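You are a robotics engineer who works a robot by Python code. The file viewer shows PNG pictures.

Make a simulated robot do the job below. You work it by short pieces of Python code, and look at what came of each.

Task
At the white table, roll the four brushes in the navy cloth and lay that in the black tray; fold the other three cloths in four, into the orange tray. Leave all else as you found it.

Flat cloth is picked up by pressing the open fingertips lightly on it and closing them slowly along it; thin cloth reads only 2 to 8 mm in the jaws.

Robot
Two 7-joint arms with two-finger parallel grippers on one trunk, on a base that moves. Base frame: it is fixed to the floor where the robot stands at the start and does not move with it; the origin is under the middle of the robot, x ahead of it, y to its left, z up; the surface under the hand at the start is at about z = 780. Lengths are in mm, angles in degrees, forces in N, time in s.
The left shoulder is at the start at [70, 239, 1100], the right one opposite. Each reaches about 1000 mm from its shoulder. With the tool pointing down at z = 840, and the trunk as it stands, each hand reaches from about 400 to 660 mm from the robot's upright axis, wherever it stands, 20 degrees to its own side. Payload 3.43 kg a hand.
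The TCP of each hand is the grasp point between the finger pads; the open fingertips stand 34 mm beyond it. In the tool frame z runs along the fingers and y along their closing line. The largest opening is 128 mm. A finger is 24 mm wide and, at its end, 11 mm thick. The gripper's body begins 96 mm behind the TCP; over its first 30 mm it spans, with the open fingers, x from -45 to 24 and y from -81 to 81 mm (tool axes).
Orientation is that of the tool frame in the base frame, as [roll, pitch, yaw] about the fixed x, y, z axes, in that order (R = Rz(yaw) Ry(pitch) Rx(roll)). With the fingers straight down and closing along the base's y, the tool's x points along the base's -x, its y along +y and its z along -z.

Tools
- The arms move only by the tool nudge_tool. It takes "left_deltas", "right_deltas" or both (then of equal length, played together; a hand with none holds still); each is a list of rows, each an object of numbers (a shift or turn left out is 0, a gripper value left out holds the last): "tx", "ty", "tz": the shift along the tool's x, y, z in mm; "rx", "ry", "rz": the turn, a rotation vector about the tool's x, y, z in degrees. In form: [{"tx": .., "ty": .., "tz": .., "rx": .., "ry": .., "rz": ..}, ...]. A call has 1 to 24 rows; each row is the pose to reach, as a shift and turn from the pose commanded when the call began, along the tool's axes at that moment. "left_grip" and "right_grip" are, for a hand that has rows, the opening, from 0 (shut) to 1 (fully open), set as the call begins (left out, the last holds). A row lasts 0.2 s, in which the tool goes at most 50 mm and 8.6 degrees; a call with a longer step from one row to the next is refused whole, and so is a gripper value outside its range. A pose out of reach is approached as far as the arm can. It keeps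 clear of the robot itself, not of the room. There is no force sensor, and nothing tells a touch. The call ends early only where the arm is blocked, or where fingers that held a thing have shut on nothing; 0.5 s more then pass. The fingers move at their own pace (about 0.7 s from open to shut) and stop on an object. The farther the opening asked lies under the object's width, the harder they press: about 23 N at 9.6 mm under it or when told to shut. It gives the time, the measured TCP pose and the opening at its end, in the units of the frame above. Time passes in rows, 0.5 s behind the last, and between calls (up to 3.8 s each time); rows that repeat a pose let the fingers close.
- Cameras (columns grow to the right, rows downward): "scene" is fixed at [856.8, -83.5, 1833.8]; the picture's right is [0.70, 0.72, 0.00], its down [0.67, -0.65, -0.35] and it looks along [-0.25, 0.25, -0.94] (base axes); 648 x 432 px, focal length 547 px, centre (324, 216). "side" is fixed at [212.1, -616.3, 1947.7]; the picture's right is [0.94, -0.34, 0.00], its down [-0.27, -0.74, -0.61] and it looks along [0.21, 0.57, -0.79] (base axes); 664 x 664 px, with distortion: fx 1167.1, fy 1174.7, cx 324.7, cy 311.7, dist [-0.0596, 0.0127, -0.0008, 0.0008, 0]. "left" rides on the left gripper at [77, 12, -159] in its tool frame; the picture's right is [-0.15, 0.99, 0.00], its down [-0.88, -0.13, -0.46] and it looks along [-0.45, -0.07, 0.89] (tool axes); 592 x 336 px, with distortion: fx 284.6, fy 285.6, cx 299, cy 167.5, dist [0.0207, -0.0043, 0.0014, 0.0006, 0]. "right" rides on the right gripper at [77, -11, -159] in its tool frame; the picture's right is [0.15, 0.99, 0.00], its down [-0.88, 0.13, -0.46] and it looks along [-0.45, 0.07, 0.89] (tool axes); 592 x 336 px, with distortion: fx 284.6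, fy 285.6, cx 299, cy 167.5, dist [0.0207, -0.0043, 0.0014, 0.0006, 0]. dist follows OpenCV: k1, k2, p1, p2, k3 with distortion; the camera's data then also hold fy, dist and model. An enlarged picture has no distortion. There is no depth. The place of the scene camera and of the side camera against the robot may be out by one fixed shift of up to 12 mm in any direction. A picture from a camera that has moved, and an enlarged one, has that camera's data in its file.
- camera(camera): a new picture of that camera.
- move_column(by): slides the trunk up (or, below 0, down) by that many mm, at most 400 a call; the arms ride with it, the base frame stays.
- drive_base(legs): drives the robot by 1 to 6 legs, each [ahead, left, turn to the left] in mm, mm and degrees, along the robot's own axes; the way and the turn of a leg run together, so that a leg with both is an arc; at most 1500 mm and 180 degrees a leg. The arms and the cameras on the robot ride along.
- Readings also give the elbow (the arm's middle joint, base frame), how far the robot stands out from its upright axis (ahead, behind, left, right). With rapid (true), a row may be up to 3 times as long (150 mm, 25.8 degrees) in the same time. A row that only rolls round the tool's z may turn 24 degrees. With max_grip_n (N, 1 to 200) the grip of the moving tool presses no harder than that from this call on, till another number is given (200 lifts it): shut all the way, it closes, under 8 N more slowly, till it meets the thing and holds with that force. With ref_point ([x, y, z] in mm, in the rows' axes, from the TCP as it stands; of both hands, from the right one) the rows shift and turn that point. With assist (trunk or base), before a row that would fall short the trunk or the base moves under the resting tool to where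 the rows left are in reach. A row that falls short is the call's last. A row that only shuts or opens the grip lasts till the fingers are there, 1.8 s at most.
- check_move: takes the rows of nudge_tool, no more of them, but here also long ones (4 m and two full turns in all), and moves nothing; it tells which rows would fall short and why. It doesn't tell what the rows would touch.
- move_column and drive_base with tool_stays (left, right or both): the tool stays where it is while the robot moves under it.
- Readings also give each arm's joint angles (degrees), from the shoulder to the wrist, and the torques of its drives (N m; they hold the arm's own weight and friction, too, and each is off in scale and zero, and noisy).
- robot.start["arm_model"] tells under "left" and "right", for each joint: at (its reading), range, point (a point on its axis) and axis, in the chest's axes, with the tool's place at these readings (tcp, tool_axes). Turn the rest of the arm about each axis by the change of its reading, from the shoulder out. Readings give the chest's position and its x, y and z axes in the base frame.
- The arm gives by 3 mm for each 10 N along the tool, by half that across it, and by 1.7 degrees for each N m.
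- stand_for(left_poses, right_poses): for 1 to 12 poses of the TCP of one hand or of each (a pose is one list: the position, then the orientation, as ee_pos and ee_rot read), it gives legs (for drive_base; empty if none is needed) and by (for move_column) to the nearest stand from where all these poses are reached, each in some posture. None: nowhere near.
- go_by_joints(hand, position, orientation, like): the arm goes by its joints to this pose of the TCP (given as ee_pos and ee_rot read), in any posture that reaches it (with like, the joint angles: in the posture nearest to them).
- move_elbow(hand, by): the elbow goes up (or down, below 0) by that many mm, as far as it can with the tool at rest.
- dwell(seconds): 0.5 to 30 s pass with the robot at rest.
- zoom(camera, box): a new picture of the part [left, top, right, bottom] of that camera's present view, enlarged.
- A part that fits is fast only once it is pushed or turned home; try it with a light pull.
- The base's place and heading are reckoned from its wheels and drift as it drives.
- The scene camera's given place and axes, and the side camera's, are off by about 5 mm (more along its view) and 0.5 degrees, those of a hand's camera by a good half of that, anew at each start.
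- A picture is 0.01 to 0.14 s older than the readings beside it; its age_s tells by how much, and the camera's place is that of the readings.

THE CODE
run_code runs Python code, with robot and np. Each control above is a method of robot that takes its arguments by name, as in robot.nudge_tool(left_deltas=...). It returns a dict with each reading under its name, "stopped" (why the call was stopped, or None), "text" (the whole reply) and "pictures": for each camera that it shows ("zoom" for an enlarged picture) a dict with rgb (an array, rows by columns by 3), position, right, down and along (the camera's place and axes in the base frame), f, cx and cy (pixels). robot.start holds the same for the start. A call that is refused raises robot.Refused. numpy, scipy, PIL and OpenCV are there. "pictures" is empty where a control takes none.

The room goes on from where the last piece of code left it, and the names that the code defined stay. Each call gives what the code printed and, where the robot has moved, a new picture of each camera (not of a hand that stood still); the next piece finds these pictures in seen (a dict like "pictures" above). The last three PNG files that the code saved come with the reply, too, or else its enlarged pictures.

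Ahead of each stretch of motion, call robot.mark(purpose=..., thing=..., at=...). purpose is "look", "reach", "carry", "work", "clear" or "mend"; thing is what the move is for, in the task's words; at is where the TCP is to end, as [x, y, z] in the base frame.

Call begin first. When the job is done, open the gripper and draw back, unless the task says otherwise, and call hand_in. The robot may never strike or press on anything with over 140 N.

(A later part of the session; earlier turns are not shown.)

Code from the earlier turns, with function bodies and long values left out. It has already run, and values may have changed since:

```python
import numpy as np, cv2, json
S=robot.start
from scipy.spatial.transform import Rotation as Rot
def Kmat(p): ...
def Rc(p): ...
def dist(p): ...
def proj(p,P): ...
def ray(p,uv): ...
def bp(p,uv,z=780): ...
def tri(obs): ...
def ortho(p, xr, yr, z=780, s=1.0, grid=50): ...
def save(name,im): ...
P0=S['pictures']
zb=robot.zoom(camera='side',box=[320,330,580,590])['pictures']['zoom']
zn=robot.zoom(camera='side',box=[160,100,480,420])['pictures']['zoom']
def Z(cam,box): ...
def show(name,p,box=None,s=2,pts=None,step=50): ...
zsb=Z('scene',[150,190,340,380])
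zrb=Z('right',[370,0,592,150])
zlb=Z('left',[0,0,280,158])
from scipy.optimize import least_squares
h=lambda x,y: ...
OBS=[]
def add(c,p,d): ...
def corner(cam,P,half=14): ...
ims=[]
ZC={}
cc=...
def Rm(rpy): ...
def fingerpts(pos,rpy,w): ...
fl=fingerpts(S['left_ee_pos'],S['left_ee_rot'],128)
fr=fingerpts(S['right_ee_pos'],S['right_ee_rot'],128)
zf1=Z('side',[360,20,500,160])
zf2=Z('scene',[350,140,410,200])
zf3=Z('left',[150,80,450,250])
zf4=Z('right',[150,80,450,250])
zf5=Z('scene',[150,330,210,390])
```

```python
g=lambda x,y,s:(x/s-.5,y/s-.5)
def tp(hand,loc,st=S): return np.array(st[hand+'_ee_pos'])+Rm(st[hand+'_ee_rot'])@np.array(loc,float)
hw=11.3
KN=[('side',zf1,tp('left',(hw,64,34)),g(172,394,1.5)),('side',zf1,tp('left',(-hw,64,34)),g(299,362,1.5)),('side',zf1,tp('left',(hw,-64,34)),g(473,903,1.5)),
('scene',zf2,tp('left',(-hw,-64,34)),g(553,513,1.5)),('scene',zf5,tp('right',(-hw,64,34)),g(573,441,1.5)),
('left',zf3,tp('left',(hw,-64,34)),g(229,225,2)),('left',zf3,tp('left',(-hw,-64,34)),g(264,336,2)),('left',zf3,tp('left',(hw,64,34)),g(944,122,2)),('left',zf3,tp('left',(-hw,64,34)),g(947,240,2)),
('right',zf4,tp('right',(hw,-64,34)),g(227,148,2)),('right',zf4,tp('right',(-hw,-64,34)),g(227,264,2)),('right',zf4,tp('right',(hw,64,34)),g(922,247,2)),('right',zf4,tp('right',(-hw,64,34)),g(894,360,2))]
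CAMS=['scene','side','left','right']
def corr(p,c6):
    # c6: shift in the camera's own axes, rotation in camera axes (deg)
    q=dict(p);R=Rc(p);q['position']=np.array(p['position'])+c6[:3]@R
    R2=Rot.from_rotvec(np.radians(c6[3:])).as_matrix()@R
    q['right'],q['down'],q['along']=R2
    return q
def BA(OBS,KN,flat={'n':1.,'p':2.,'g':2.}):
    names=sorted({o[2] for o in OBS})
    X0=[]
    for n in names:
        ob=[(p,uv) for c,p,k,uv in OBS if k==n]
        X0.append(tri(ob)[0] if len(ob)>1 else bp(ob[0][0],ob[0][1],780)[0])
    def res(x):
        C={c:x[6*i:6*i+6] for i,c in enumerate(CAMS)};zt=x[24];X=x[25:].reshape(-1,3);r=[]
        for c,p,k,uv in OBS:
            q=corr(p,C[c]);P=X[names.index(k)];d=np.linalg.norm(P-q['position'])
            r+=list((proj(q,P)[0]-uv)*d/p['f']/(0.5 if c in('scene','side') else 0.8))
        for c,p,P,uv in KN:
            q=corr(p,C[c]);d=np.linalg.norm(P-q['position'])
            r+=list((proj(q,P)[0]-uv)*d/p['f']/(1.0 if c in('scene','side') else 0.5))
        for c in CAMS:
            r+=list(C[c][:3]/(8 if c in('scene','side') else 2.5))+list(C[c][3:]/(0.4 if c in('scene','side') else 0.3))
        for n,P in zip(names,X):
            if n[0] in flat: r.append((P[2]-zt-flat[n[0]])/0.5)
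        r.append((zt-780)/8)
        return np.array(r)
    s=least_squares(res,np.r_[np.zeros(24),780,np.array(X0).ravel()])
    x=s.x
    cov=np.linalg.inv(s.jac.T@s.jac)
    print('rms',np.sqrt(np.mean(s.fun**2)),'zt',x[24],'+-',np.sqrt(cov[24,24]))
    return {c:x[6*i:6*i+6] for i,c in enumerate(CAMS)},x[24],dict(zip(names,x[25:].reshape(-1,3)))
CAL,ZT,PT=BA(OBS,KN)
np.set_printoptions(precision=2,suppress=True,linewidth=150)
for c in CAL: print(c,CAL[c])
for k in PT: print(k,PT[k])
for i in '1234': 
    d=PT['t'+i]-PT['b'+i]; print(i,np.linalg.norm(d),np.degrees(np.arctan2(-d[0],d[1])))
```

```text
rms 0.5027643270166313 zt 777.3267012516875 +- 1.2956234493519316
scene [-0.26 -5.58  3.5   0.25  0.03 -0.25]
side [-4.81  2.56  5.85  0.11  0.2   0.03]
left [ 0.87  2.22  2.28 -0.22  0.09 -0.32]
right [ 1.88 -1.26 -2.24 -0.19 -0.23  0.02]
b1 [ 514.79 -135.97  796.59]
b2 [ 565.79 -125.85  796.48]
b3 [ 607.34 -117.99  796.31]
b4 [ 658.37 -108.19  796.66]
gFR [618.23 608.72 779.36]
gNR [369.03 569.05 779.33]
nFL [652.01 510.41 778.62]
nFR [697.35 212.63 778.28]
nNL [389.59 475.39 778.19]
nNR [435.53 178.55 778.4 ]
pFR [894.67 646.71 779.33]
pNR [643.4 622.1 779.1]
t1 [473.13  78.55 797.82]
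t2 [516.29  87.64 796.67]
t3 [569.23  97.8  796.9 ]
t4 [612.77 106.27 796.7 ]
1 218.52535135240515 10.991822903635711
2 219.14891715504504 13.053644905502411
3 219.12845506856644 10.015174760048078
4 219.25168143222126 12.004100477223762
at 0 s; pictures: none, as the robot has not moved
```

```python
def cp(cam,p): return corr(p,CAL[cam])
PC={c:cp(c,P0[c]) for c in CAMS}
TH=np.radians(9.3)
def T2B(P):
    P=np.asarray(P,float);c,s=np.cos(TH),np.sin(TH);Q=P.copy()
    Q[...,0]=c*P[...,0]-s*P[...,1];Q[...,1]=s*P[...,0]+c*P[...,1];return Q
def B2T(P):
    P=np.asarray(P,float);c,s=np.cos(TH),np.sin(TH);Q=P.copy()
    Q[...,0]=c*P[...,0]+s*P[...,1];Q[...,1]=-s*P[...,0]+c*P[...,1];return Q
def orthoT(p,ur,vr,z=None,s=1.0,grid=50,pts=None,gain=1.0):
    z=ZT+1 if z is None else z
    us=ur[1]-(np.arange(int((ur[1]-ur[0])*s)))/s; vs=vr[1]-(np.arange(int((vr[1]-vr[0])*s)))/s
    U,V=np.meshgrid(us,vs,indexing='ij')
    uv=proj(p,T2B(np.stack([U,V,np.full_like(U,z)],-1).reshape(-1,3))).reshape(U.shape+(2,)).astype(np.float32)
    im=cv2.remap(np.ascontiguousarray(p['rgb']),uv[...,0],uv[...,1],cv2.INTER_CUBIC)
    if gain!=1: im=(255*(im/255.)**(1/gain)).astype(np.uint8)
    if grid:
        ov=im.copy()
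        xs=range(int(np.ceil(ur[0]/grid))*grid,int(ur[1])+1,grid); ys=range(int(np.ceil(vr[0]/grid))*grid,int(vr[1])+1,grid)
        for x in xs: r=int(round((ur[1]-x)*s)); cv2.line(ov,(0,r),(im.shape[1],r),(255,255,0),1)
        for y in ys: c=int(round((vr[1]-y)*s)); cv2.line(ov,(c,0),(c,im.shape[0]),(255,255,0),1)
        im=cv2.addWeighted(ov,0.2,im,0.8,0)
        for x in xs: r=int(round((ur[1]-x)*s)); cv2.putText(im,str(x),(2,r-2),0,0.38,(255,0,0),1,cv2.LINE_AA)
        for y in ys: c=int(round((vr[1]-y)*s)); cv2.putText(im,str(y),(c+2,10),0,0.38,(255,0,0),1,cv2.LINE_AA)
    if pts is not None:
        for q in pts: cv2.drawMarker(im,(int(round((vr[1]-q[1])*s)),int(round((ur[1]-q[0])*s))),(255,0,255),cv2.MARKER_CROSS,9,1)
    return im
save('a.png',orthoT(PC['scene'],(380,1080),(-520,950),s=1))
save('b.png',orthoT(PC['side'],(380,1080),(-520,950),s=1))
for k in PT: print(k,B2T(PT[k]))
# arm model
AM=S['arm_model']
def fk(hand,q):
    m=AM[hand];R=np.eye(3);t=np.zeros(3);pts=[];axes=[]
    for i in range(7):
        a=R@np.array(m['axis'][i]);p=R@np.array(m['point'][i])+t
        pts.append(p);axes.append(a)
        Ri=Rot.from_rotvec(a/np.linalg.norm(a)*np.radians(q[i]-m['at'][i])).as_matrix()
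        R=Ri@R;t=Ri@(t-p)+p
    return R@np.array(m['tcp'])+t,R@np.array(m['tool_axes']).T,np.array(pts),np.array(axes)
print(fk('left',S['left_joint angles'])[:2])
for hand in('left','right'):
    print(fk(hand,[0,0,0,2,0,0,0])[:3])
```

```text
b1 [ 486.05 -217.37  796.59]
b2 [ 538.01 -215.63  796.48]
b3 [ 580.29 -214.59  796.31]
b4 [ 632.23 -213.16  796.66]
gFR [708.47 500.81 779.36]
gNR [456.14 501.93 779.33]
nFL [725.92 398.33 778.62]
nFR [722.55  97.14 778.28]
nNL [461.3  406.18 778.19]
nNR [458.66 105.82 778.4 ]
pFR [987.42 493.62 779.33]
pNR [735.47 509.94 779.1 ]
t1 [479.6    1.06 797.82]
t2 [523.67   3.05 796.67]
t3 [577.55   4.52 796.9 ]
t4 [621.89   5.84 796.7 ]
(array([643.83, 309.17, -56.42]), array([[-1.  , -0.  ,  0.01],
       [-0.  ,  1.  , -0.  ],
       [-0.01, -0.  , -1.  ]]))
(array([   89.5 ,   239.18, -1001.06]), array([[-1.  ,  0.  ,  0.04],
       [ 0.  ,  1.  ,  0.  ],
       [-0.04,  0.  , -1.  ]]), array([[  65.  ,  163.1 ,    0.7 ],
       [  64.99,  239.2 ,    0.72],
       [  65.57,  239.21, -127.81],
       [  99.53,  239.28, -427.59],
       [  71.17,  239.2 , -536.48],
       [  80.24,  239.21, -765.23],
       [  82.35,  239.19, -820.19]]))
(array([   89.53,  -239.44, -1001.15]), array([[-1.  ,  0.  ,  0.04],
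       [ 0.  ,  1.  ,  0.  ],
       [-0.04,  0.  , -1.  ]]), array([[  65.  , -163.5 ,    0.6 ],
       [  65.01, -239.6 ,    0.58],
       [  65.64, -239.62, -128.01],
       [  99.67, -239.53, -427.68],
       [  71.23, -239.5 , -536.55],
       [  80.22, -239.5 , -765.33],
       [  82.39, -239.48, -820.29]]))
at 0 s; pictures: a.png, b.png
```

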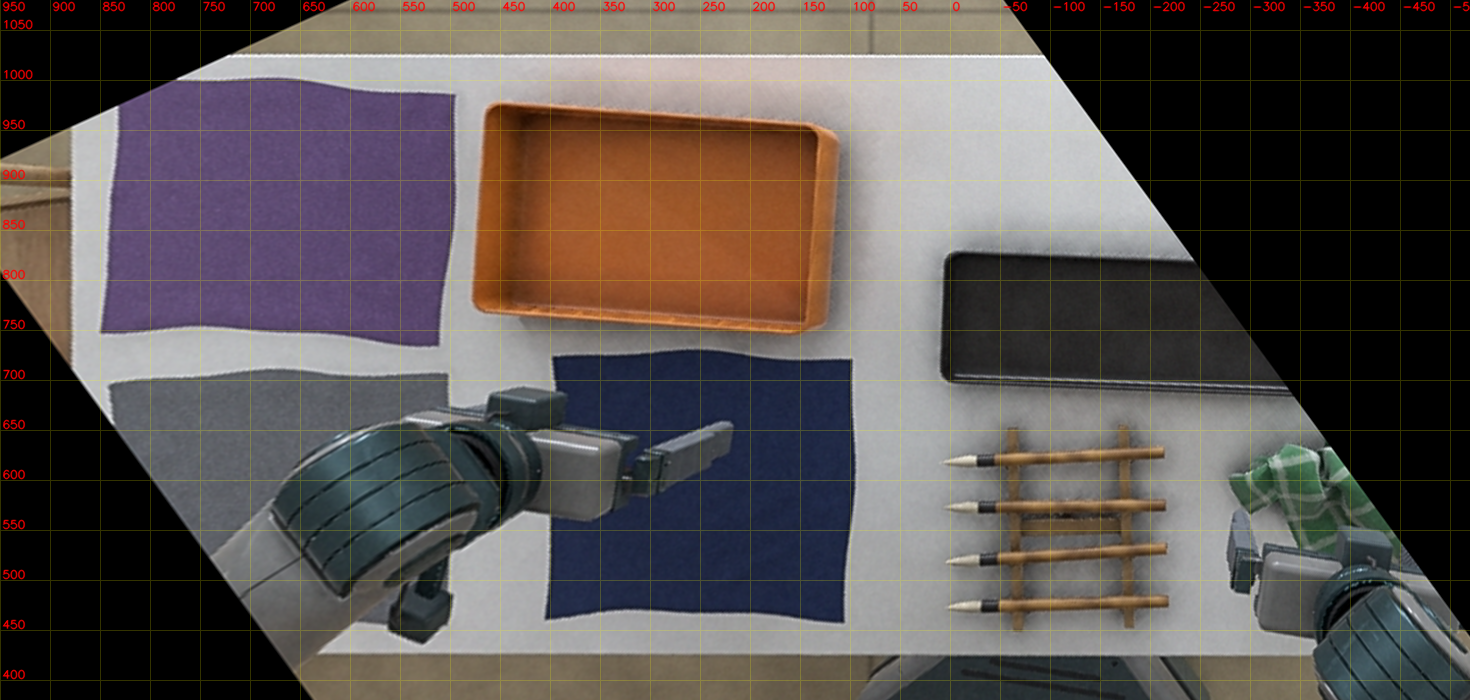

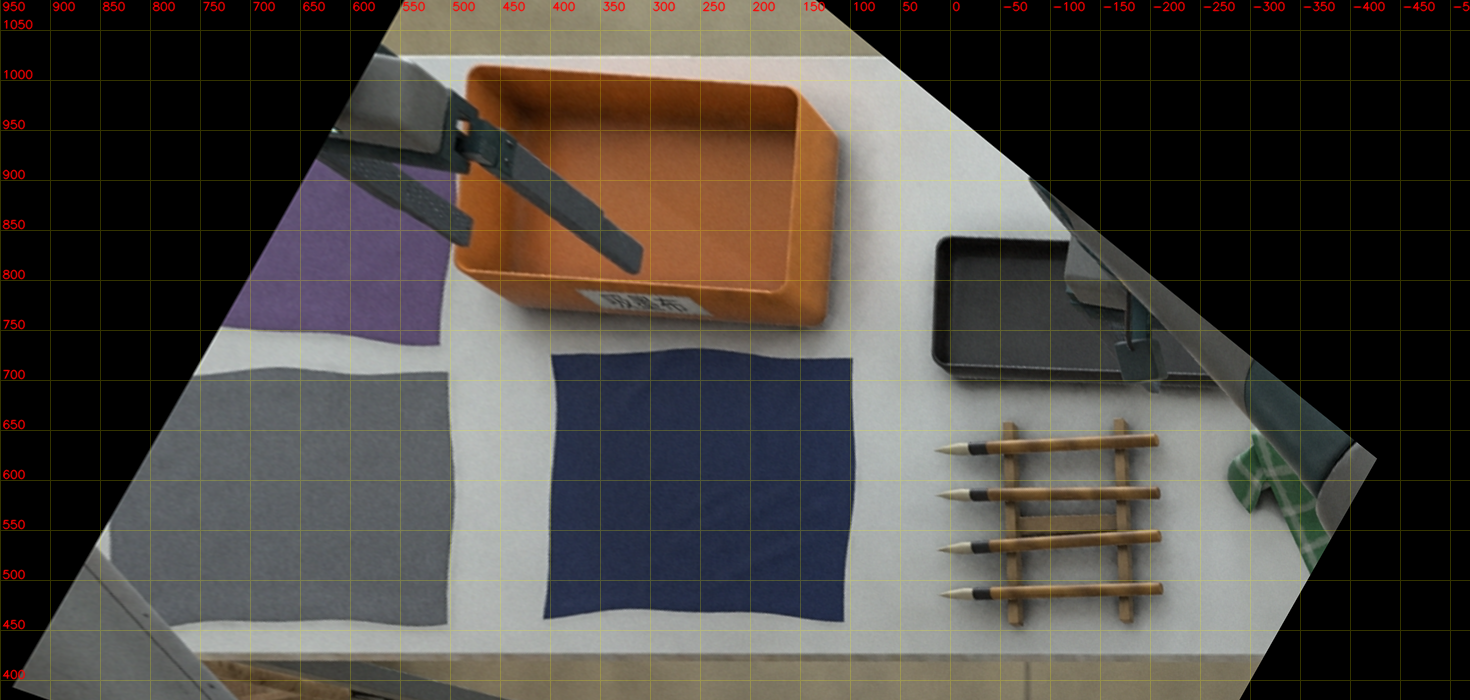

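```python
z1=Z('side',[0,0,360,360]); z2=Z('scene',[540,0,648,72]); z3=Z('scene',[0,0,400,320])
show('a.png',z1,s=1.3);show('b.png',z2,s=1);show('c.png',z3,s=1.6)
print('leg foot',B2T(bp(PC['side'],(129,323),0)), 'caster',B2T(bp(PC['side'],(77,148),0)))
for uv in [(62,228),(105,292),(160,296),(247,190),(246,160),(200,123),(77,162)]:
    print(uv,B2T(bp(PC['scene'],uv,250)),bp(PC['scene'],uv,250))
```

```text
leg foot [[460.73 835.3    0.  ]] caster [[ 558.32 1368.73    0.  ]]
(62, 228) [[-150.12 -245.91  250.  ]] [[-108.41 -266.94  250.  ]]
(105, 292) [[  96.71 -312.15  250.  ]] [[ 145.89 -292.41  250.  ]]
(160, 296) [[ 235.27 -225.49  250.  ]] [[ 268.62 -184.5   250.  ]]
(247, 190) [[228.12 187.62 250.  ]] [[194.8  222.02 250.  ]]
(246, 160) [[159.42 267.21 250.  ]] [[114.14 289.46 250.  ]]
(200, 123) [[-48.8  282.96 250.  ]] [[-93.89 271.35 250.  ]]
(77, 162) [[-274.29  -58.68  250.  ]] [[-261.21 -102.23  250.  ]]
at 0 s; pictures: a.png, b.png, c.png
```

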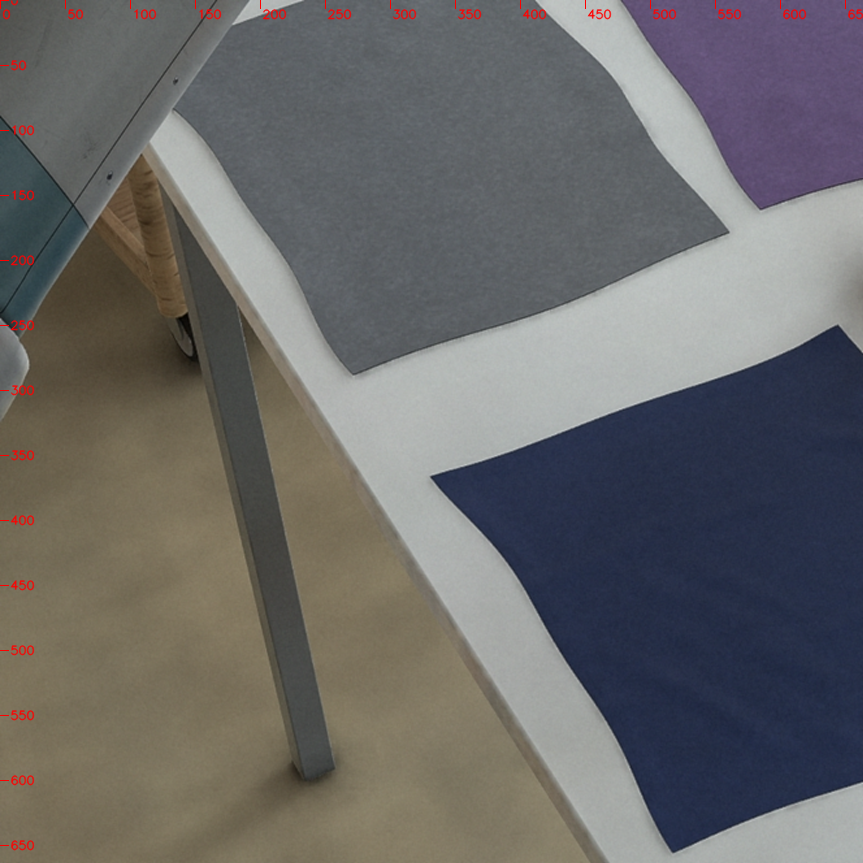

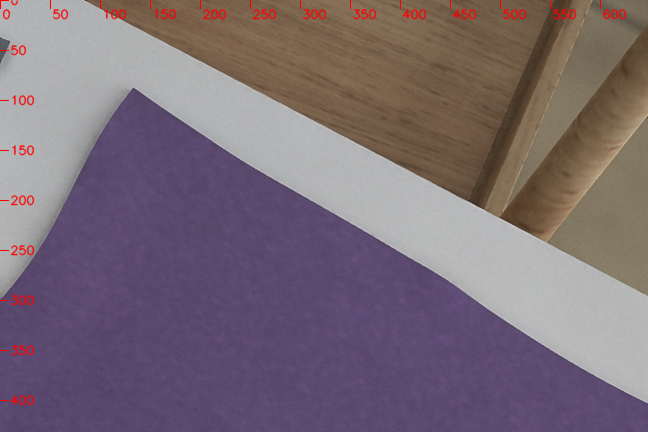

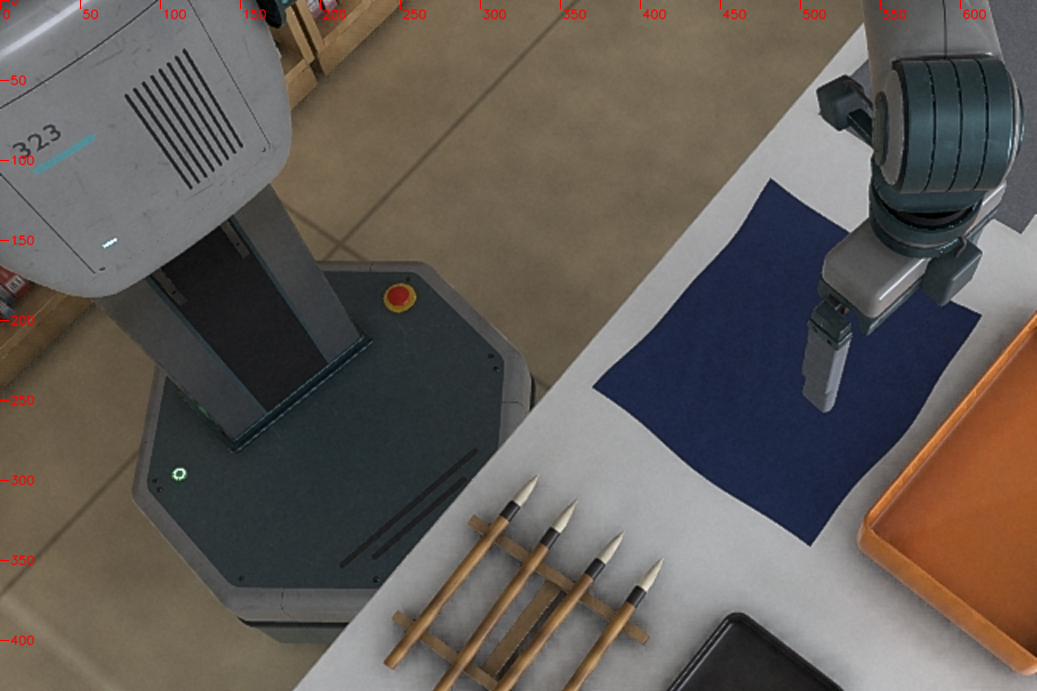

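```python
from scipy.interpolate import PchipInterpolator
def Rz(a): return Rot.from_euler('z',a,degrees=True).as_matrix()
def Rx(a): return Rot.from_euler('x',a,degrees=True).as_matrix()
def Ry(a): return Rot.from_euler('y',a,degrees=True).as_matrix()
RD=np.diag([-1.,1,-1])
RTB=Rz(np.degrees(TH))
# orientation in table axes: yaw 0 = camera toward the robot, jaws along v; yaw -90 = camera to the left, jaws along u
# lu: the hand's body leans toward +u; lv: toward +v
def Ro(yaw,lu=0,lv=0): return Ry(lu)@Rx(-lv)@Rz(yaw)@RD
DR=np.zeros(3) # odometry -> world: dx,dy,dtheta(deg)
def O2W(P): return np.asarray(P,float)@Rz(DR[2]).T+np.array([DR[0],DR[1],0])
def W2O(P): return (np.asarray(P,float)-np.array([DR[0],DR[1],0]))@Rz(DR[2])
def tip2odo(tip,R):
    tcp=np.asarray(tip,float)-34*R[:,2]
    return W2O(T2B(tcp)),Rz(-DR[2])@RTB@R
def odo2tip(p,R):
    RT=RTB.T@Rz(DR[2])@R
    return B2T(O2W(p))+34*RT[:,2],RT
ST=dict(S); CMD={}
def sync(hands=('left','right')):
    for hd in hands: CMD[hd]=(np.array(ST[hd+'_ee_pos'],float),Rm(ST[hd+'_ee_rot']))
sync()
def meas(hd): return odo2tip(np.array(ST[hd+'_ee_pos']),Rm(ST[hd+'_ee_rot']))
def cmd(hd): return odo2tip(*CMD[hd])
def cp(cam,p):
    q=corr(p,CAL[cam])
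    if cam in('left','right'):
        q['position']=O2W(q['position'])
        for k in('right','down','along'): q[k]=Rz(DR[2])@q[k]
    return q
def plan(keys,v=220,w=40,ramp=1.0):
    """keys: {hand:[(tip,R[,speed]),...]} in table axes; returns {hand:[(p,R) odo rows]}"""
    hs=list(keys); n=len(keys[hs[0]])
    K={hd:[CMD[hd]]+[tip2odo(k[0],k[1]) for k in keys[hd]] for hd in hs}
    sp=[min([(keys[hd][i][2] if len(keys[hd][i])>2 else v) for hd in hs]) for i in range(n)]
    tips={hd:np.array([p+34*R[:,2] for p,R in K[hd]]) for hd in hs}
    rv={hd:np.array([Rot.from_matrix(R@K[hd][0][1].T).as_rotvec() for p,R in K[hd]]) for hd in hs}
    d=np.max([np.maximum(np.linalg.norm(np.diff(tips[hd],axis=0),axis=1),np.degrees(np.linalg.norm(np.diff(rv[hd],axis=0),axis=1))*1.5) for hd in hs],axis=0)+1e-3
    s=np.r_[0,np.cumsum(d)]; ss=np.linspace(0,s[-1],600)
    F={hd:(PchipInterpolator(s,tips[hd]),PchipInterpolator(s,rv[hd])) for hd in hs}
    def ev(hd,x):
        R=Rot.from_rotvec(F[hd][1](x)).as_matrix()@K[hd][0][1]
        return F[hd][0](x)-34*R[...,2],R
    vv=np.array(sp)[np.clip(np.searchsorted(s,(ss[1:]+ss[:-1])/2)-1,0,n-1)]
    dt=np.zeros(599)
    for hd in hs:
        p,R=ev(hd,ss); dl=np.linalg.norm(np.diff(p,axis=0),axis=1)
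        da=np.degrees(Rot.from_matrix(R[1:]@R[:-1].transpose(0,2,1)).magnitude())
        dt=np.maximum(dt,np.maximum(dl/vv,da/w))
    t=np.r_[0,np.cumsum(dt+1e-7)];T=t[-1]/0.2
    r=min(ramp,T);N=max(1,int(np.ceil(T+r-1e-6)))
    k=np.arange(1,N+1);r=max(r,1e-6)
    f=np.where(k<r,k*k/(2*r),np.where(k>N-r,N-r-(N-k)**2/(2*r),k-r/2))/(N-r) if N>2*r else k/N
    x=np.interp(f*t[-1],t,ss)
    return {hd:list(zip(*ev(hd,x))) for hd in hs}
def rows(hd,L):
    p0,R0=CMD[hd];out=[]
    for p,R in L:
        t=R0.T@(p-p0);r=np.degrees(Rot.from_matrix(R0.T@R).as_rotvec())
        out.append(dict(tx=float(t[0]),ty=float(t[1]),tz=float(t[2]),rx=float(r[0]),ry=float(r[1]),rz=float(r[2])))
    return out
def upd(r):
    for k,v in r.items():
        if k!='pictures': ST[k]=v
def rep(hs=('left','right')):
    for hd in hs:
        m,Rm_=meas(hd);c,Rc_=cmd(hd)
        print(' ',hd,'tip',m,'off',m-c,'ang %.1f'%np.degrees(Rot.from_matrix(Rm_@Rc_.T).magnitude()),'w',ST[hd+'_grip_width'],'q',np.round(ST[hd+'_joint angles']).astype(int).tolist())
LAST={}
def run(P,grip=None,quiet=False,**kw):
    hs=list(P);N=len(P[hs[0]]);nch=int(np.ceil(N/24));sz=int(np.ceil(N/nch))
    for c in range(nch):
        a=dict(kw)
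        for hd in hs:
            a[hd+'_deltas']=rows(hd,P[hd][c*sz:(c+1)*sz])
            gv=grip.get(hd) if isinstance(grip,dict) else grip
            if gv is not None and c==0: a[hd+'_grip']=float(np.clip(gv/128,0,1))
        r=robot.nudge_tool(**a);upd(r);LAST.update(r['pictures'])
        for hd in hs: CMD[hd]=P[hd][min(N,(c+1)*sz)-1]
        if r['stopped']:
            print('STOPPED',r['stopped']);print(r['text']);rep(hs);sync(hs);raise RuntimeError('stopped')
    if not quiet: print('t',ST['time_s'],'rows',N);rep(hs)
    return r
def go(keys,grip=None,v=220,w=40,ramp=1.0,**kw): return run(plan(keys,v,w,ramp),grip,**kw)
def grip(g,n=1,**kw): return run({hd:[CMD[hd]]*n for hd in g},g,**kw)
def chk(keys,**kw):
    P=plan(keys,**kw);N=len(next(iter(P.values())));idx=np.unique(np.round(np.linspace(0,N-1,min(N,24))).astype(int))
    r=robot.check_move(**{hd+'_deltas':rows(hd,[P[hd][i] for i in idx]) for hd in P});print('N',N,r['text'])
def mark(purpose,thing,tip,R=None):
    p,_=tip2odo(tip,Ro(0) if R is None else R);robot.mark(purpose=purpose,thing=thing,at=[float(round(x,1)) for x in p])
def ik(hd,tip,R,stand,q0,zc=1100,wq=0.02):
    u,v,hdg=stand;Rb=Rz(hdg)
    p=Rb.T@(np.asarray(tip,float)-34*R[:,2]-np.array([u,v,0]))-np.array([5,0,zc]);Rt=Rb.T@R
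    rg=np.array(AM[hd]['range'])
    def res(q):
        a,B,_,_=fk(hd,q);return np.r_[(a-p),200*Rot.from_matrix(B@Rt.T).as_rotvec(),wq*(q-q0)]
    s=least_squares(res,np.clip(q0,rg[:,0]+3,rg[:,1]-3),bounds=(rg[:,0]+2,rg[:,1]-2))
    return s.x,np.linalg.norm(s.fun[:6])
qR=np.array(S['right_joint angles']);qL=np.array(S['left_joint angles'])
for stand in [(60,190,0)]:
    print(stand)
    for hd,q0,ps in [('right',qR,[(483,-110,790),(627,-110,790),(540,255,780),(470,150,780),(715,150,780),(760,-185,785),(560,-400,780),(860,250,850)]),('left',qL,[(470,360,780),(715,360,780),(860,330,850)])]:
        for p in ps:
            q,e=ik(hd,p,Ro(-90),stand,q0+np.r_[np.zeros(6),80 if hd=='right' else -80]);print(hd,p,np.round(q),round(e,1))
# tray rims
```

```text
(60, 190, 0)
right (483, -110, 790) [  92.   63. -101.  135.  -96.   83.  -18.] 0.0
right (627, -110, 790) [  92.   53. -100.  109.  -91.   82.  -33.] 0.0
right (540, 255, 780) [ 89.   8. -97. 107. -93.  83.   9.] 0.0
right (470, 150, 780) [ 87.  22. -96. 129. -97.  86.  17.] 0.0
right (715, 150, 780) [ 90.  17. -98.  83. -89.  82. -24.] 0.0
right (760, -185, 785) [  91.   45. -100.   76.  -87.   82.  -59.] 0.0
right (560, -400, 780) [  95.   80. -103.   98.  -90.   81.  -73.] 0.0
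right (860, 250, 850) [ 92. -18. -97.  10. -82.  88. -62.] 13.9
left (470, 360, 780) [  92.   42. -103.  137.   83.  -81.    5.] 0.0
left (715, 360, 780) [  94.   31. -105.   90.   94.  -77.  -32.] 0.0
left (860, 330, 850) [  95.   11. -102.   43.  102.  -86.  -59.] 0.0
at 0 s; pictures: none, as the robot has not moved
```

```python
def leg_to(u,v,hdg=0):
    tgt=W2O(T2B([u,v,0]));th=np.degrees(TH)+hdg-DR[2]
    x,y,h0=ST['robot x, y, heading']
    d=Rz(-h0)@(tgt-np.array([x,y,0]));dth=np.radians(th-h0)
    if abs(dth)>1e-4:
        V=np.array([[np.sin(dth),-(1-np.cos(dth))],[1-np.cos(dth),np.sin(dth)]])/dth
        a=np.linalg.solve(V,d[:2])
    else: a=d[:2]
    return [float(round(a[0],1)),float(round(a[1],1)),float(round(np.degrees(dth),2))]
mark('reach','first brush',(483,-115,791))
L=leg_to(60,190);print(L)
r=robot.drive_base(legs=[L]);upd(r);sync();print(r['text']);rep()
```

```text
[45.5, 192.9, 9.1]
time_s: 2.3
left_ee_pos: [625.3, 601.1, 1036.9]
left_ee_rot: [180.0, -0.1, -170.8]
left_grip_width: 128.0
left_joint angles: [113.3, 43.3, -100.5, 85.8, 106.3, -96.7, 42.1]
left_joint torques: [23.82, -3.31, 10.12, -2.52, -0.5, -0.09, -0.16]
left_elbow: [323.0, 755.0, 1227.0]
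right_ee_pos: [701.5, 53.2, 1001.6]
right_ee_rot: [180.0, -0.1, -170.9]
right_grip_width: 128.0
right_joint angles: [106.1, 39.7, -93.4, 91.8, -77.6, 96.4, -127.6]
right_joint torques: [25.64, -1.61, 11.77, -1.64, 0.21, -0.48, 0.6]
right_elbow: [509.0, -225.0, 1196.0]
trunk travel left (down, up): [-581.0, 359.0]
robot x, y, heading: [27.2, 193.6, 9.2]
stands out: [710.0, 300.0, 590.0, 560.0]
chest position: [34.5, 192.3, 1100.0]
chest axes: [[0.9873, 0.1586, -0.0044], [-0.1586, 0.9873, 0.0001], [0.0043, 0.0006, 1.0]]
  left tip [ 714.16  492.15 1002.9 ] off [0. 0. 0.] ang 0.0 w 128.0 q [113, 43, -100, 86, 106, -97, 42]
  right tip [700.82 -60.86 967.6 ] off [0. 0. 0.] ang 0.0 w 128.0 q [106, 40, -93, 92, -78, 96, -128]
at 2 s; pictures: scene, right, left, side
```

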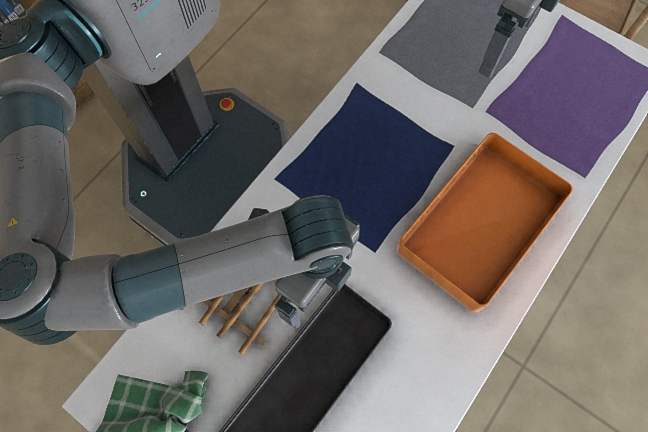

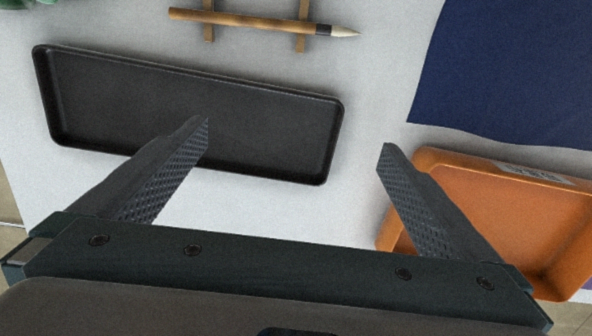

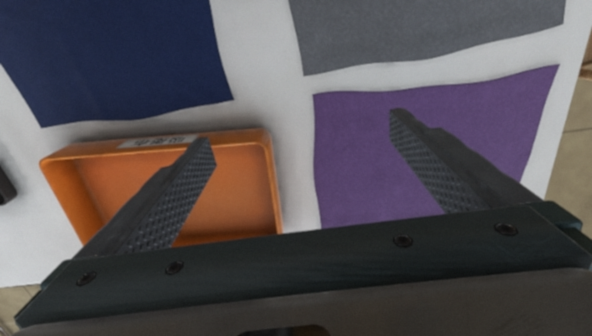

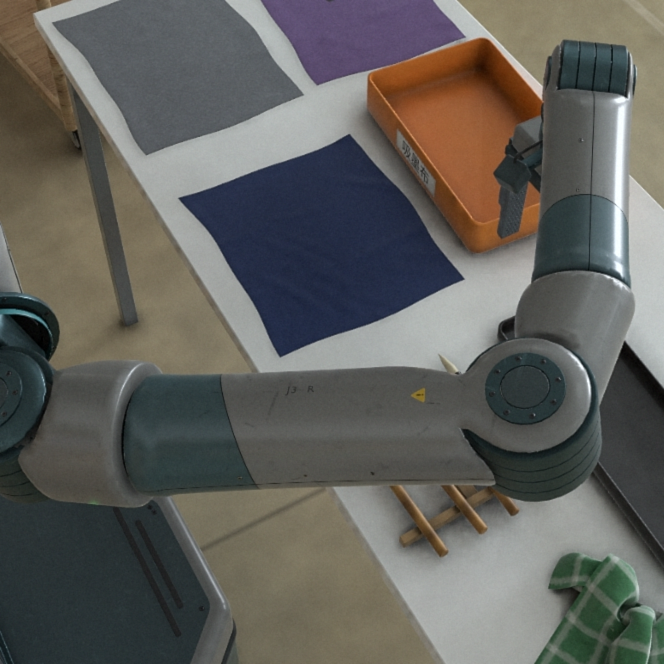

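```python
def zoomP(cam,Pw,half=20,ref=None):
    p=cp(cam,ref if ref is not None else robot.camera(camera=cam)['pictures'][cam])
    uv=proj(p,Pw)[0];H,W=p['rgb'].shape[:2];hx=half*W/H
    l=np.clip(uv[0]-hx,0,W-2*hx);t=np.clip(uv[1]-half,0,H-2*half)
    return Z(cam,[l,t,l+2*hx,t+2*half])
def autocorner(cam,name,Pw,ref,half=28):
    z=zoomP(cam,Pw,half,ref);q=cp(cam,z)
    su=1 if name[1]=='F' else -1; sv=1 if name[2]=='L' else -1
    c=B2T(Pw);s=4;R_=14
    im=orthoT(q,(c[0]-R_,c[0]+R_),(c[1]-R_,c[1]+R_),z=c[2],s=s,grid=0).astype(float)
    gr=cv2.GaussianBlur(im[...,1],(0,0),0.8);valid=gr>3
    th=(np.percentile(gr[valid],8)+np.percentile(gr[valid],80))/2
    m=((gr<th)&valid).astype(np.uint8)
    n,lab,stt,_=cv2.connectedComponentsWithStats(m);m=lab==1+np.argmax(stt[1:,4])
    rr,cc_=np.nonzero(m);U=c[0]+R_-rr/s;V=c[1]+R_-cc_/s
    sc=su*U+sv*V;i=sc>=sc.max()-0.3
    P=np.array([U[i].mean()+su*.4,V[i].mean()+sv*.4,c[2]])
    return z,proj(q,T2B(P))[0],P-c
OB2=[]
for cam,names in [('left',['nFR','nFL','gFR','pNR']),('right',['nFR'])]:
    for k in names:
        z,uv,d=autocorner(cam,k,PT[k],seen[cam]);OB2.append((cam,z,k,uv));print(cam,k,d)
zr2=Z('right',[150,0,380,130]);show('a.png',zr2,pts=proj(cp('right',zr2),[PT['t4'],PT['b4']]))
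zg2=Z('scene',[55,330,225,432]);save('b.png',orthoT(cp('scene',zg2),(400,720),(-520,-230),s=3))
save('c.png',orthoT(cp('right',seen['right']),(560,1000),(-500,400),s=1.5))
```

```text
left nFR [ 0.02 -3.36  0.  ]
left nFL [-0.8 -3.8  0. ]
left gFR [-0.67 -1.83  0.  ]
left pNR [-1.61 -2.27  0.  ]
right nFR [-0.3 -1.7  0. ]
at 2 s; pictures: a.png, b.png, c.png
```

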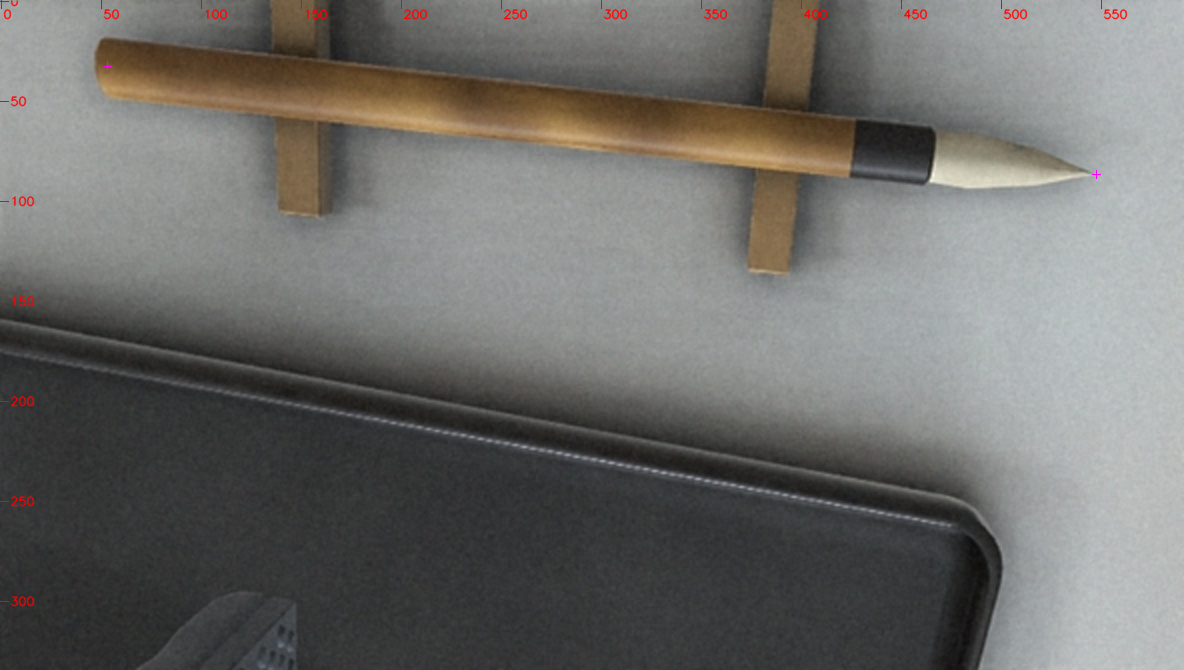

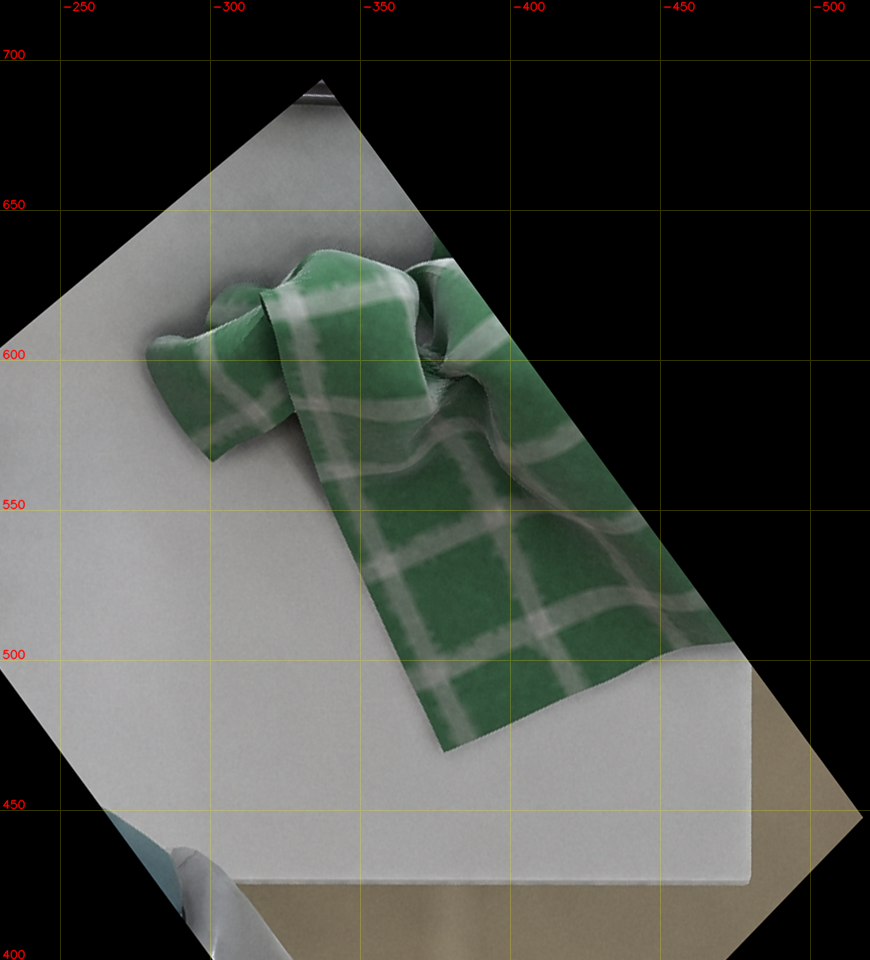

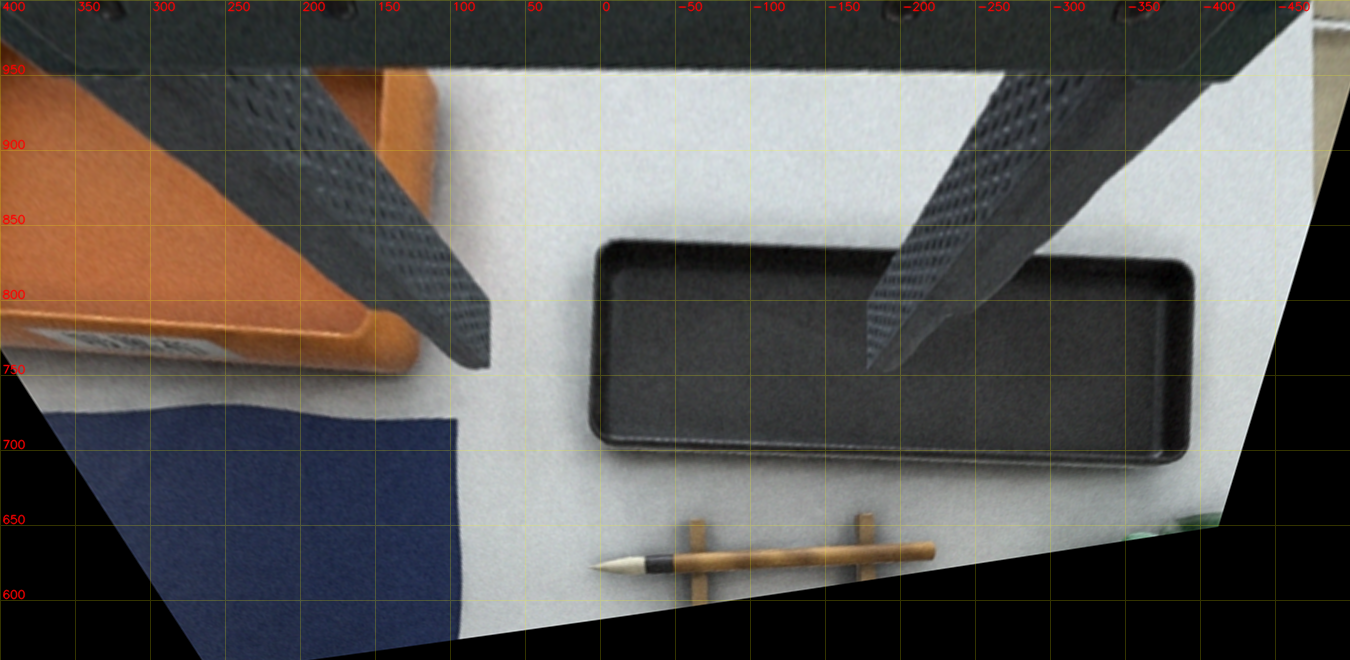

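```python
DR[:2]=T2B([0.5,2.4,0])[:2]
BR={}
for i in '1234':
    b,t=B2T(PT['b'+i]),B2T(PT['t'+i]);d=(t-b)/np.linalg.norm(t-b)
    BR[i]=(b+d*103,np.degrees(np.arctan2(-d[0],d[1])))
print(BR)
p,a=BR['4'];R=Ro(-90+a);g4=np.array([p[0],p[1],791.2])
keys={'right':[(g4+[6,4,60],Ro(-86+a)),(g4+[0,0,25],R,120),(g4,R,80)]}
chk(keys)
mark('reach','brush',g4,R)
r=go(keys,grip=32)
```

```text
{'1': (array([ 483.01, -114.42,  797.17]), np.float64(1.691822903635717)), '2': (array([ 531.27, -112.85,  796.57]), np.float64(3.7536449055024232)), '3': (array([ 579.  , -111.59,  796.58]), np.float64(0.7151747600480707)), '4': (array([ 627.37, -110.28,  796.68]), np.float64(2.7041004772237525))}
N 15 every row is in reach
t 6.3 rows 15
  right tip [ 627.23 -110.25  791.3 ] off [-0.14  0.03  0.1 ] ang 0.2 w 31.6 q [96, 52, -104, 110, -90, 80, -35]
at 6 s; pictures: scene, right, side
```

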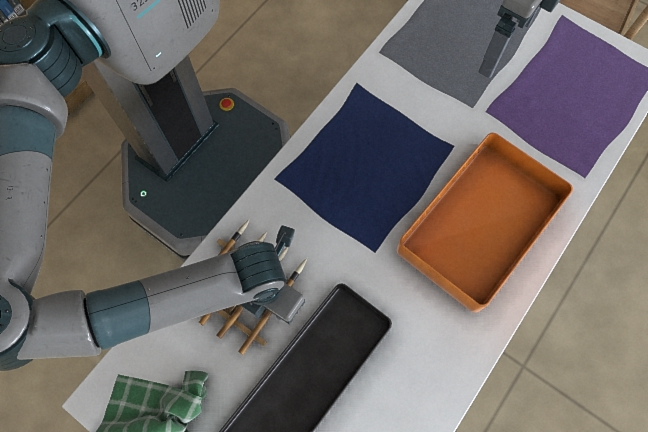

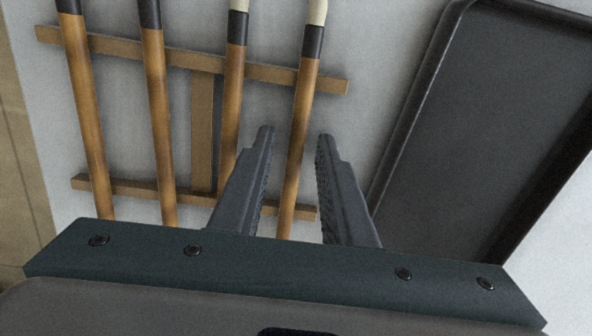

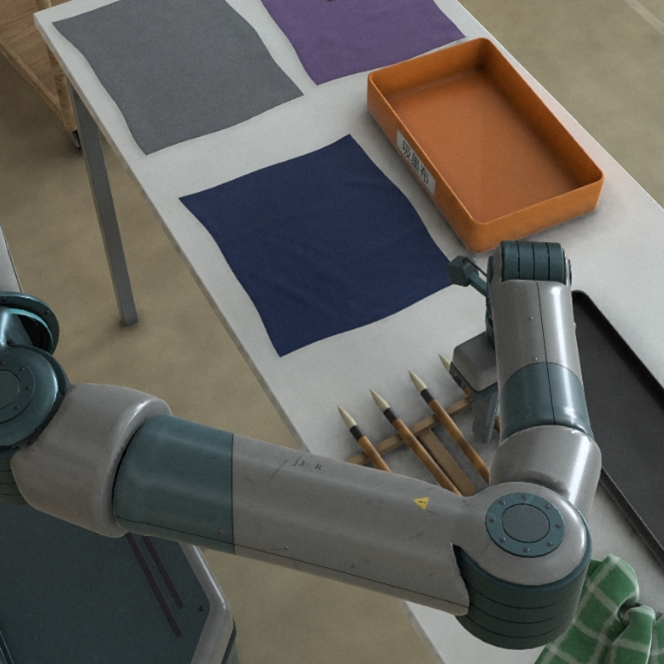

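```python
zz=Z('right',[20,0,400,216]);q=cp('right',zz)
pts=[]
for i in '1234':
    b,t=PT['b'+i],PT['t'+i];d=(t-b)/np.linalg.norm(t-b);n=np.cross(d,[0,0,1])
    for s_ in (40,100,165): pts+=[b+d*s_]
def fpts(hd,w=None):
    m,R=meas(hd);w=ST[hd+'_grip_width'] if w is None else w
    return T2B(np.array([m+R@np.array([x,sy*w/2,0]) for x in(-11.3,11.3) for sy in(-1,1)]))
show('a.png',zz,pts=proj(q,np.r_[pts,fpts('right')]),s=2.2)
```

```text
at 6 s; pictures: a.png
```

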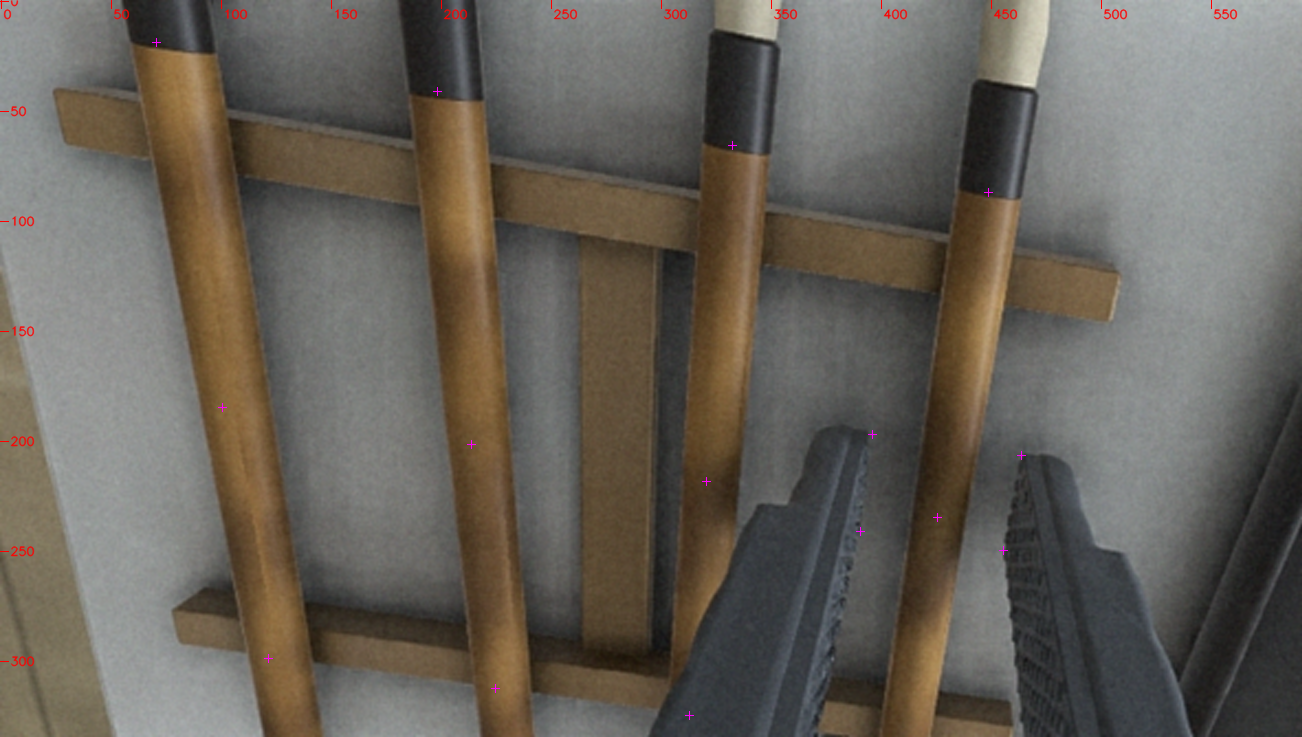

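```python
OB3=list(OB2)
for i,uv in zip('1234',[(174.5,48),(446.5,97),(736.5,149),(990,194)]): OB3.append(('right',zz,'f'+i,np.array(g(*uv,2.2))))
OB3+= [('right',zr2,'t4',np.array(h(1095,174))),('right',zr2,'f4',np.array(h(853,148))),('right',zr2,'b4',np.array(h(103,67)))]
OB1=list(OBS)
OB1+=[('right',zrb,'f2',np.array(h(982,140))),('right',zrb,'f3',np.array(h(914,344))),('right',zrb,'f4',np.array(h(862,507)))]
KN2=[('side',zf1,S,'left',(1,1),128,g(172,394,1.5)),('side',zf1,S,'left',(-1,1),128,g(299,362,1.5)),('side',zf1,S,'left',(1,-1),128,g(473,903,1.5)),
('scene',zf2,S,'left',(-1,-1),128,g(553,513,1.5)),('scene',zf5,S,'right',(-1,1),128,g(573,441,1.5)),
('left',zf3,S,'left',(1,-1),128,g(229,225,2)),('left',zf3,S,'left',(-1,-1),128,g(264,336,2)),('left',zf3,S,'left',(1,1),128,g(944,122,2)),('left',zf3,S,'left',(-1,1),128,g(947,240,2)),
('right',zf4,S,'right',(1,-1),128,g(227,148,2)),('right',zf4,S,'right',(-1,-1),128,g(227,264,2)),('right',zf4,S,'right',(1,1),128,g(922,247,2)),('right',zf4,S,'right',(-1,1),128,g(894,360,2)),
('right',zz,dict(ST),'right',(1,-1),31.8,g(868,432,2.2)),('right',zz,dict(ST),'right',(1,1),31.8,g(1023,455,2.2))]
def BA2():
    names=sorted({o[2] for o in OB1 if o[2][0]!='f'});X0=[PT[n] for n in names]
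    def res(x):
        C={c:x[6*i:6*i+6] for i,c in enumerate(CAMS)};zt,ex,hw_,fl_=x[24:28];D=x[28:31];X=dict(zip(names,x[31:].reshape(-1,3)));r=[]
        for i in '1234':
            d=X['t'+i]-X['b'+i];X['f'+i]=X['b'+i]+d/np.linalg.norm(d)*fl_
        for lst,dr in((OB1,0),(OB3,1)):
          for c,p,k,uv in lst:
            q=corr(p,C[c]);P=X[k]
            if dr: P=(P-np.array([D[0],D[1],0]))@Rz(D[2])
            d=np.linalg.norm(P-q['position'])
            r+=list((proj(q,P)[0]-uv)*d/p['f']/(0.5 if c in('scene','side') or p is zz else 0.9))
        for c,p,st,hd,(sx,sy),w,uv in KN2:
            q=corr(p,C[c]);P=tp(hd,(sx*hw_,sy*(w/2+ex),34),st);d=np.linalg.norm(P-q['position'])
            r+=list((proj(q,P)[0]-uv)*d/p['f']/(1.0 if c in('scene','side') else 0.4))
        for c in CAMS:
            r+=list(C[c][:3]/(8 if c in('scene','side') else 2.5))+list(C[c][3:]/(0.4 if c in('scene','side') else 0.3))
        for n in names:
            if n[0] in 'npg': r.append((X[n][2]-zt-{'n':1,'p':2,'g':2}[n[0]])/0.5)
            if n[0] in 'tb': r.append((X[n][2]-X['b4'][2])/0.4)
        r+=[(zt-780)/8,ex/1,(hw_-11.5)/1]+list(D/[10,10,1])
        return np.array(r)
    s=least_squares(res,np.r_[np.concatenate([CAL[c] for c in CAMS]),ZT,0,11.3,164,DR,np.array(X0).ravel()]);x=s.x
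    cov=np.linalg.inv(s.jac.T@s.jac)
    print('rms',np.sqrt(np.mean(s.fun**2)),x[24:31],'+-',np.sqrt(np.diag(cov))[24:31])
    return {c:x[6*i:6*i+6] for i,c in enumerate(CAMS)},x[24],dict(zip(names,x[31:].reshape(-1,3))),x[28:31]
CAL,ZT,PT,D_=BA2();DR[:]=D_
for c in CAL: print(c,CAL[c])
for k in PT: print(k,B2T(PT[k]))
rep()
```

```text
rms 0.5577164720512227 [778.57   0.87  11.58 166.91  -0.86   4.64  -0.14] +- [0.99 0.2  0.13 0.48 0.48 1.06 0.08]
scene [-1.33 -3.85  2.66  0.14 -0.01 -0.22]
side [-3.49  5.68  5.67 -0.03  0.26  0.07]
left [ 0.68  2.23  0.47 -0.17  0.04 -0.33]
right [ 3.13 -1.92 -5.5   0.05  0.06  0.18]
b1 [ 485.98 -217.6   797.49]
b2 [ 537.83 -215.85  797.51]
b3 [ 580.08 -214.81  797.48]
b4 [ 632.   -213.27  797.54]
gFR [708.21 501.76 780.45]
gNR [455.59 502.03 780.57]
nFL [725.42 398.46 780.03]
nFR [722.21  97.17 779.58]
nNL [460.77 406.21 779.44]
nNR [458.36 105.55 779.6 ]
pFR [986.99 493.92 780.57]
pNR [734.96 510.54 780.32]
t1 [479.38   1.17 797.66]
t2 [523.41   2.65 797.56]
t3 [577.18   4.28 797.6 ]
t4 [621.54   5.92 797.54]
  left tip [ 715.46  495.1  1002.7 ] off [ 0.2  -0.03 -0.2 ] ang 0.0 w 128.0 q [113, 43, -100, 86, 106, -97, 42]
  right tip [ 626.36 -109.45  791.3 ] off [-0.14  0.03  0.1 ] ang 0.2 w 31.6 q [96, 52, -104, 110, -90, 80, -35]
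at 6 s; pictures: none, as the robot has not moved
```

```python
for i in '1234':
    b,t=B2T(PT['b'+i]),B2T(PT['t'+i]);d=(t-b)/np.linalg.norm(t-b)
    BR[i]=(b+d*103,np.degrees(np.arctan2(-d[0],d[1])))
r=grip({'right':0},max_grip_n=10)
RP=Ro(-90.5)
def carry_keys(src,Rs,dst,Rd,h=45):
    src=np.array(src,float);dst=np.array(dst,float);zt=max(src[2],dst[2])+h
    a=src+(dst-src)*0.03;a[2]=src[2]+h*0.6
    m=(src+dst)/2;m[2]=zt
    b=dst+(src-dst)*0.03;b[2]=dst[2]+h*0.55
    Rmid=Rot.from_rotvec(Rot.from_matrix(Rd@Rs.T).as_rotvec()/2).as_matrix()@Rs
    return [(a,Rs,150),(m,Rmid),(b,Rd),(dst,Rd,70)]
if 6<ST['right_grip_width']<14:
    d4=np.array([572,247,780.4])
    mark('carry','brush',d4,RP)
    c,Rc0=cmd('right')
    r=go({'right':carry_keys(c,Rc0,d4,RP)})
```

```text
t 7.7 rows 1
  right tip [ 625.92 -109.25  792.2 ] off [-0.58  0.24  1.  ] ang 0.1 w 11.6 q [96, 52, -104, 110, -90, 80, -35]
t 10.7 rows 12
  right tip [571.51 248.02 781.4 ] off [-0.49  1.02  1.  ] ang 0.2 w 11.6 q [94, 8, -102, 103, -89, 78, 4]
at 11 s; pictures: scene, right, side
```

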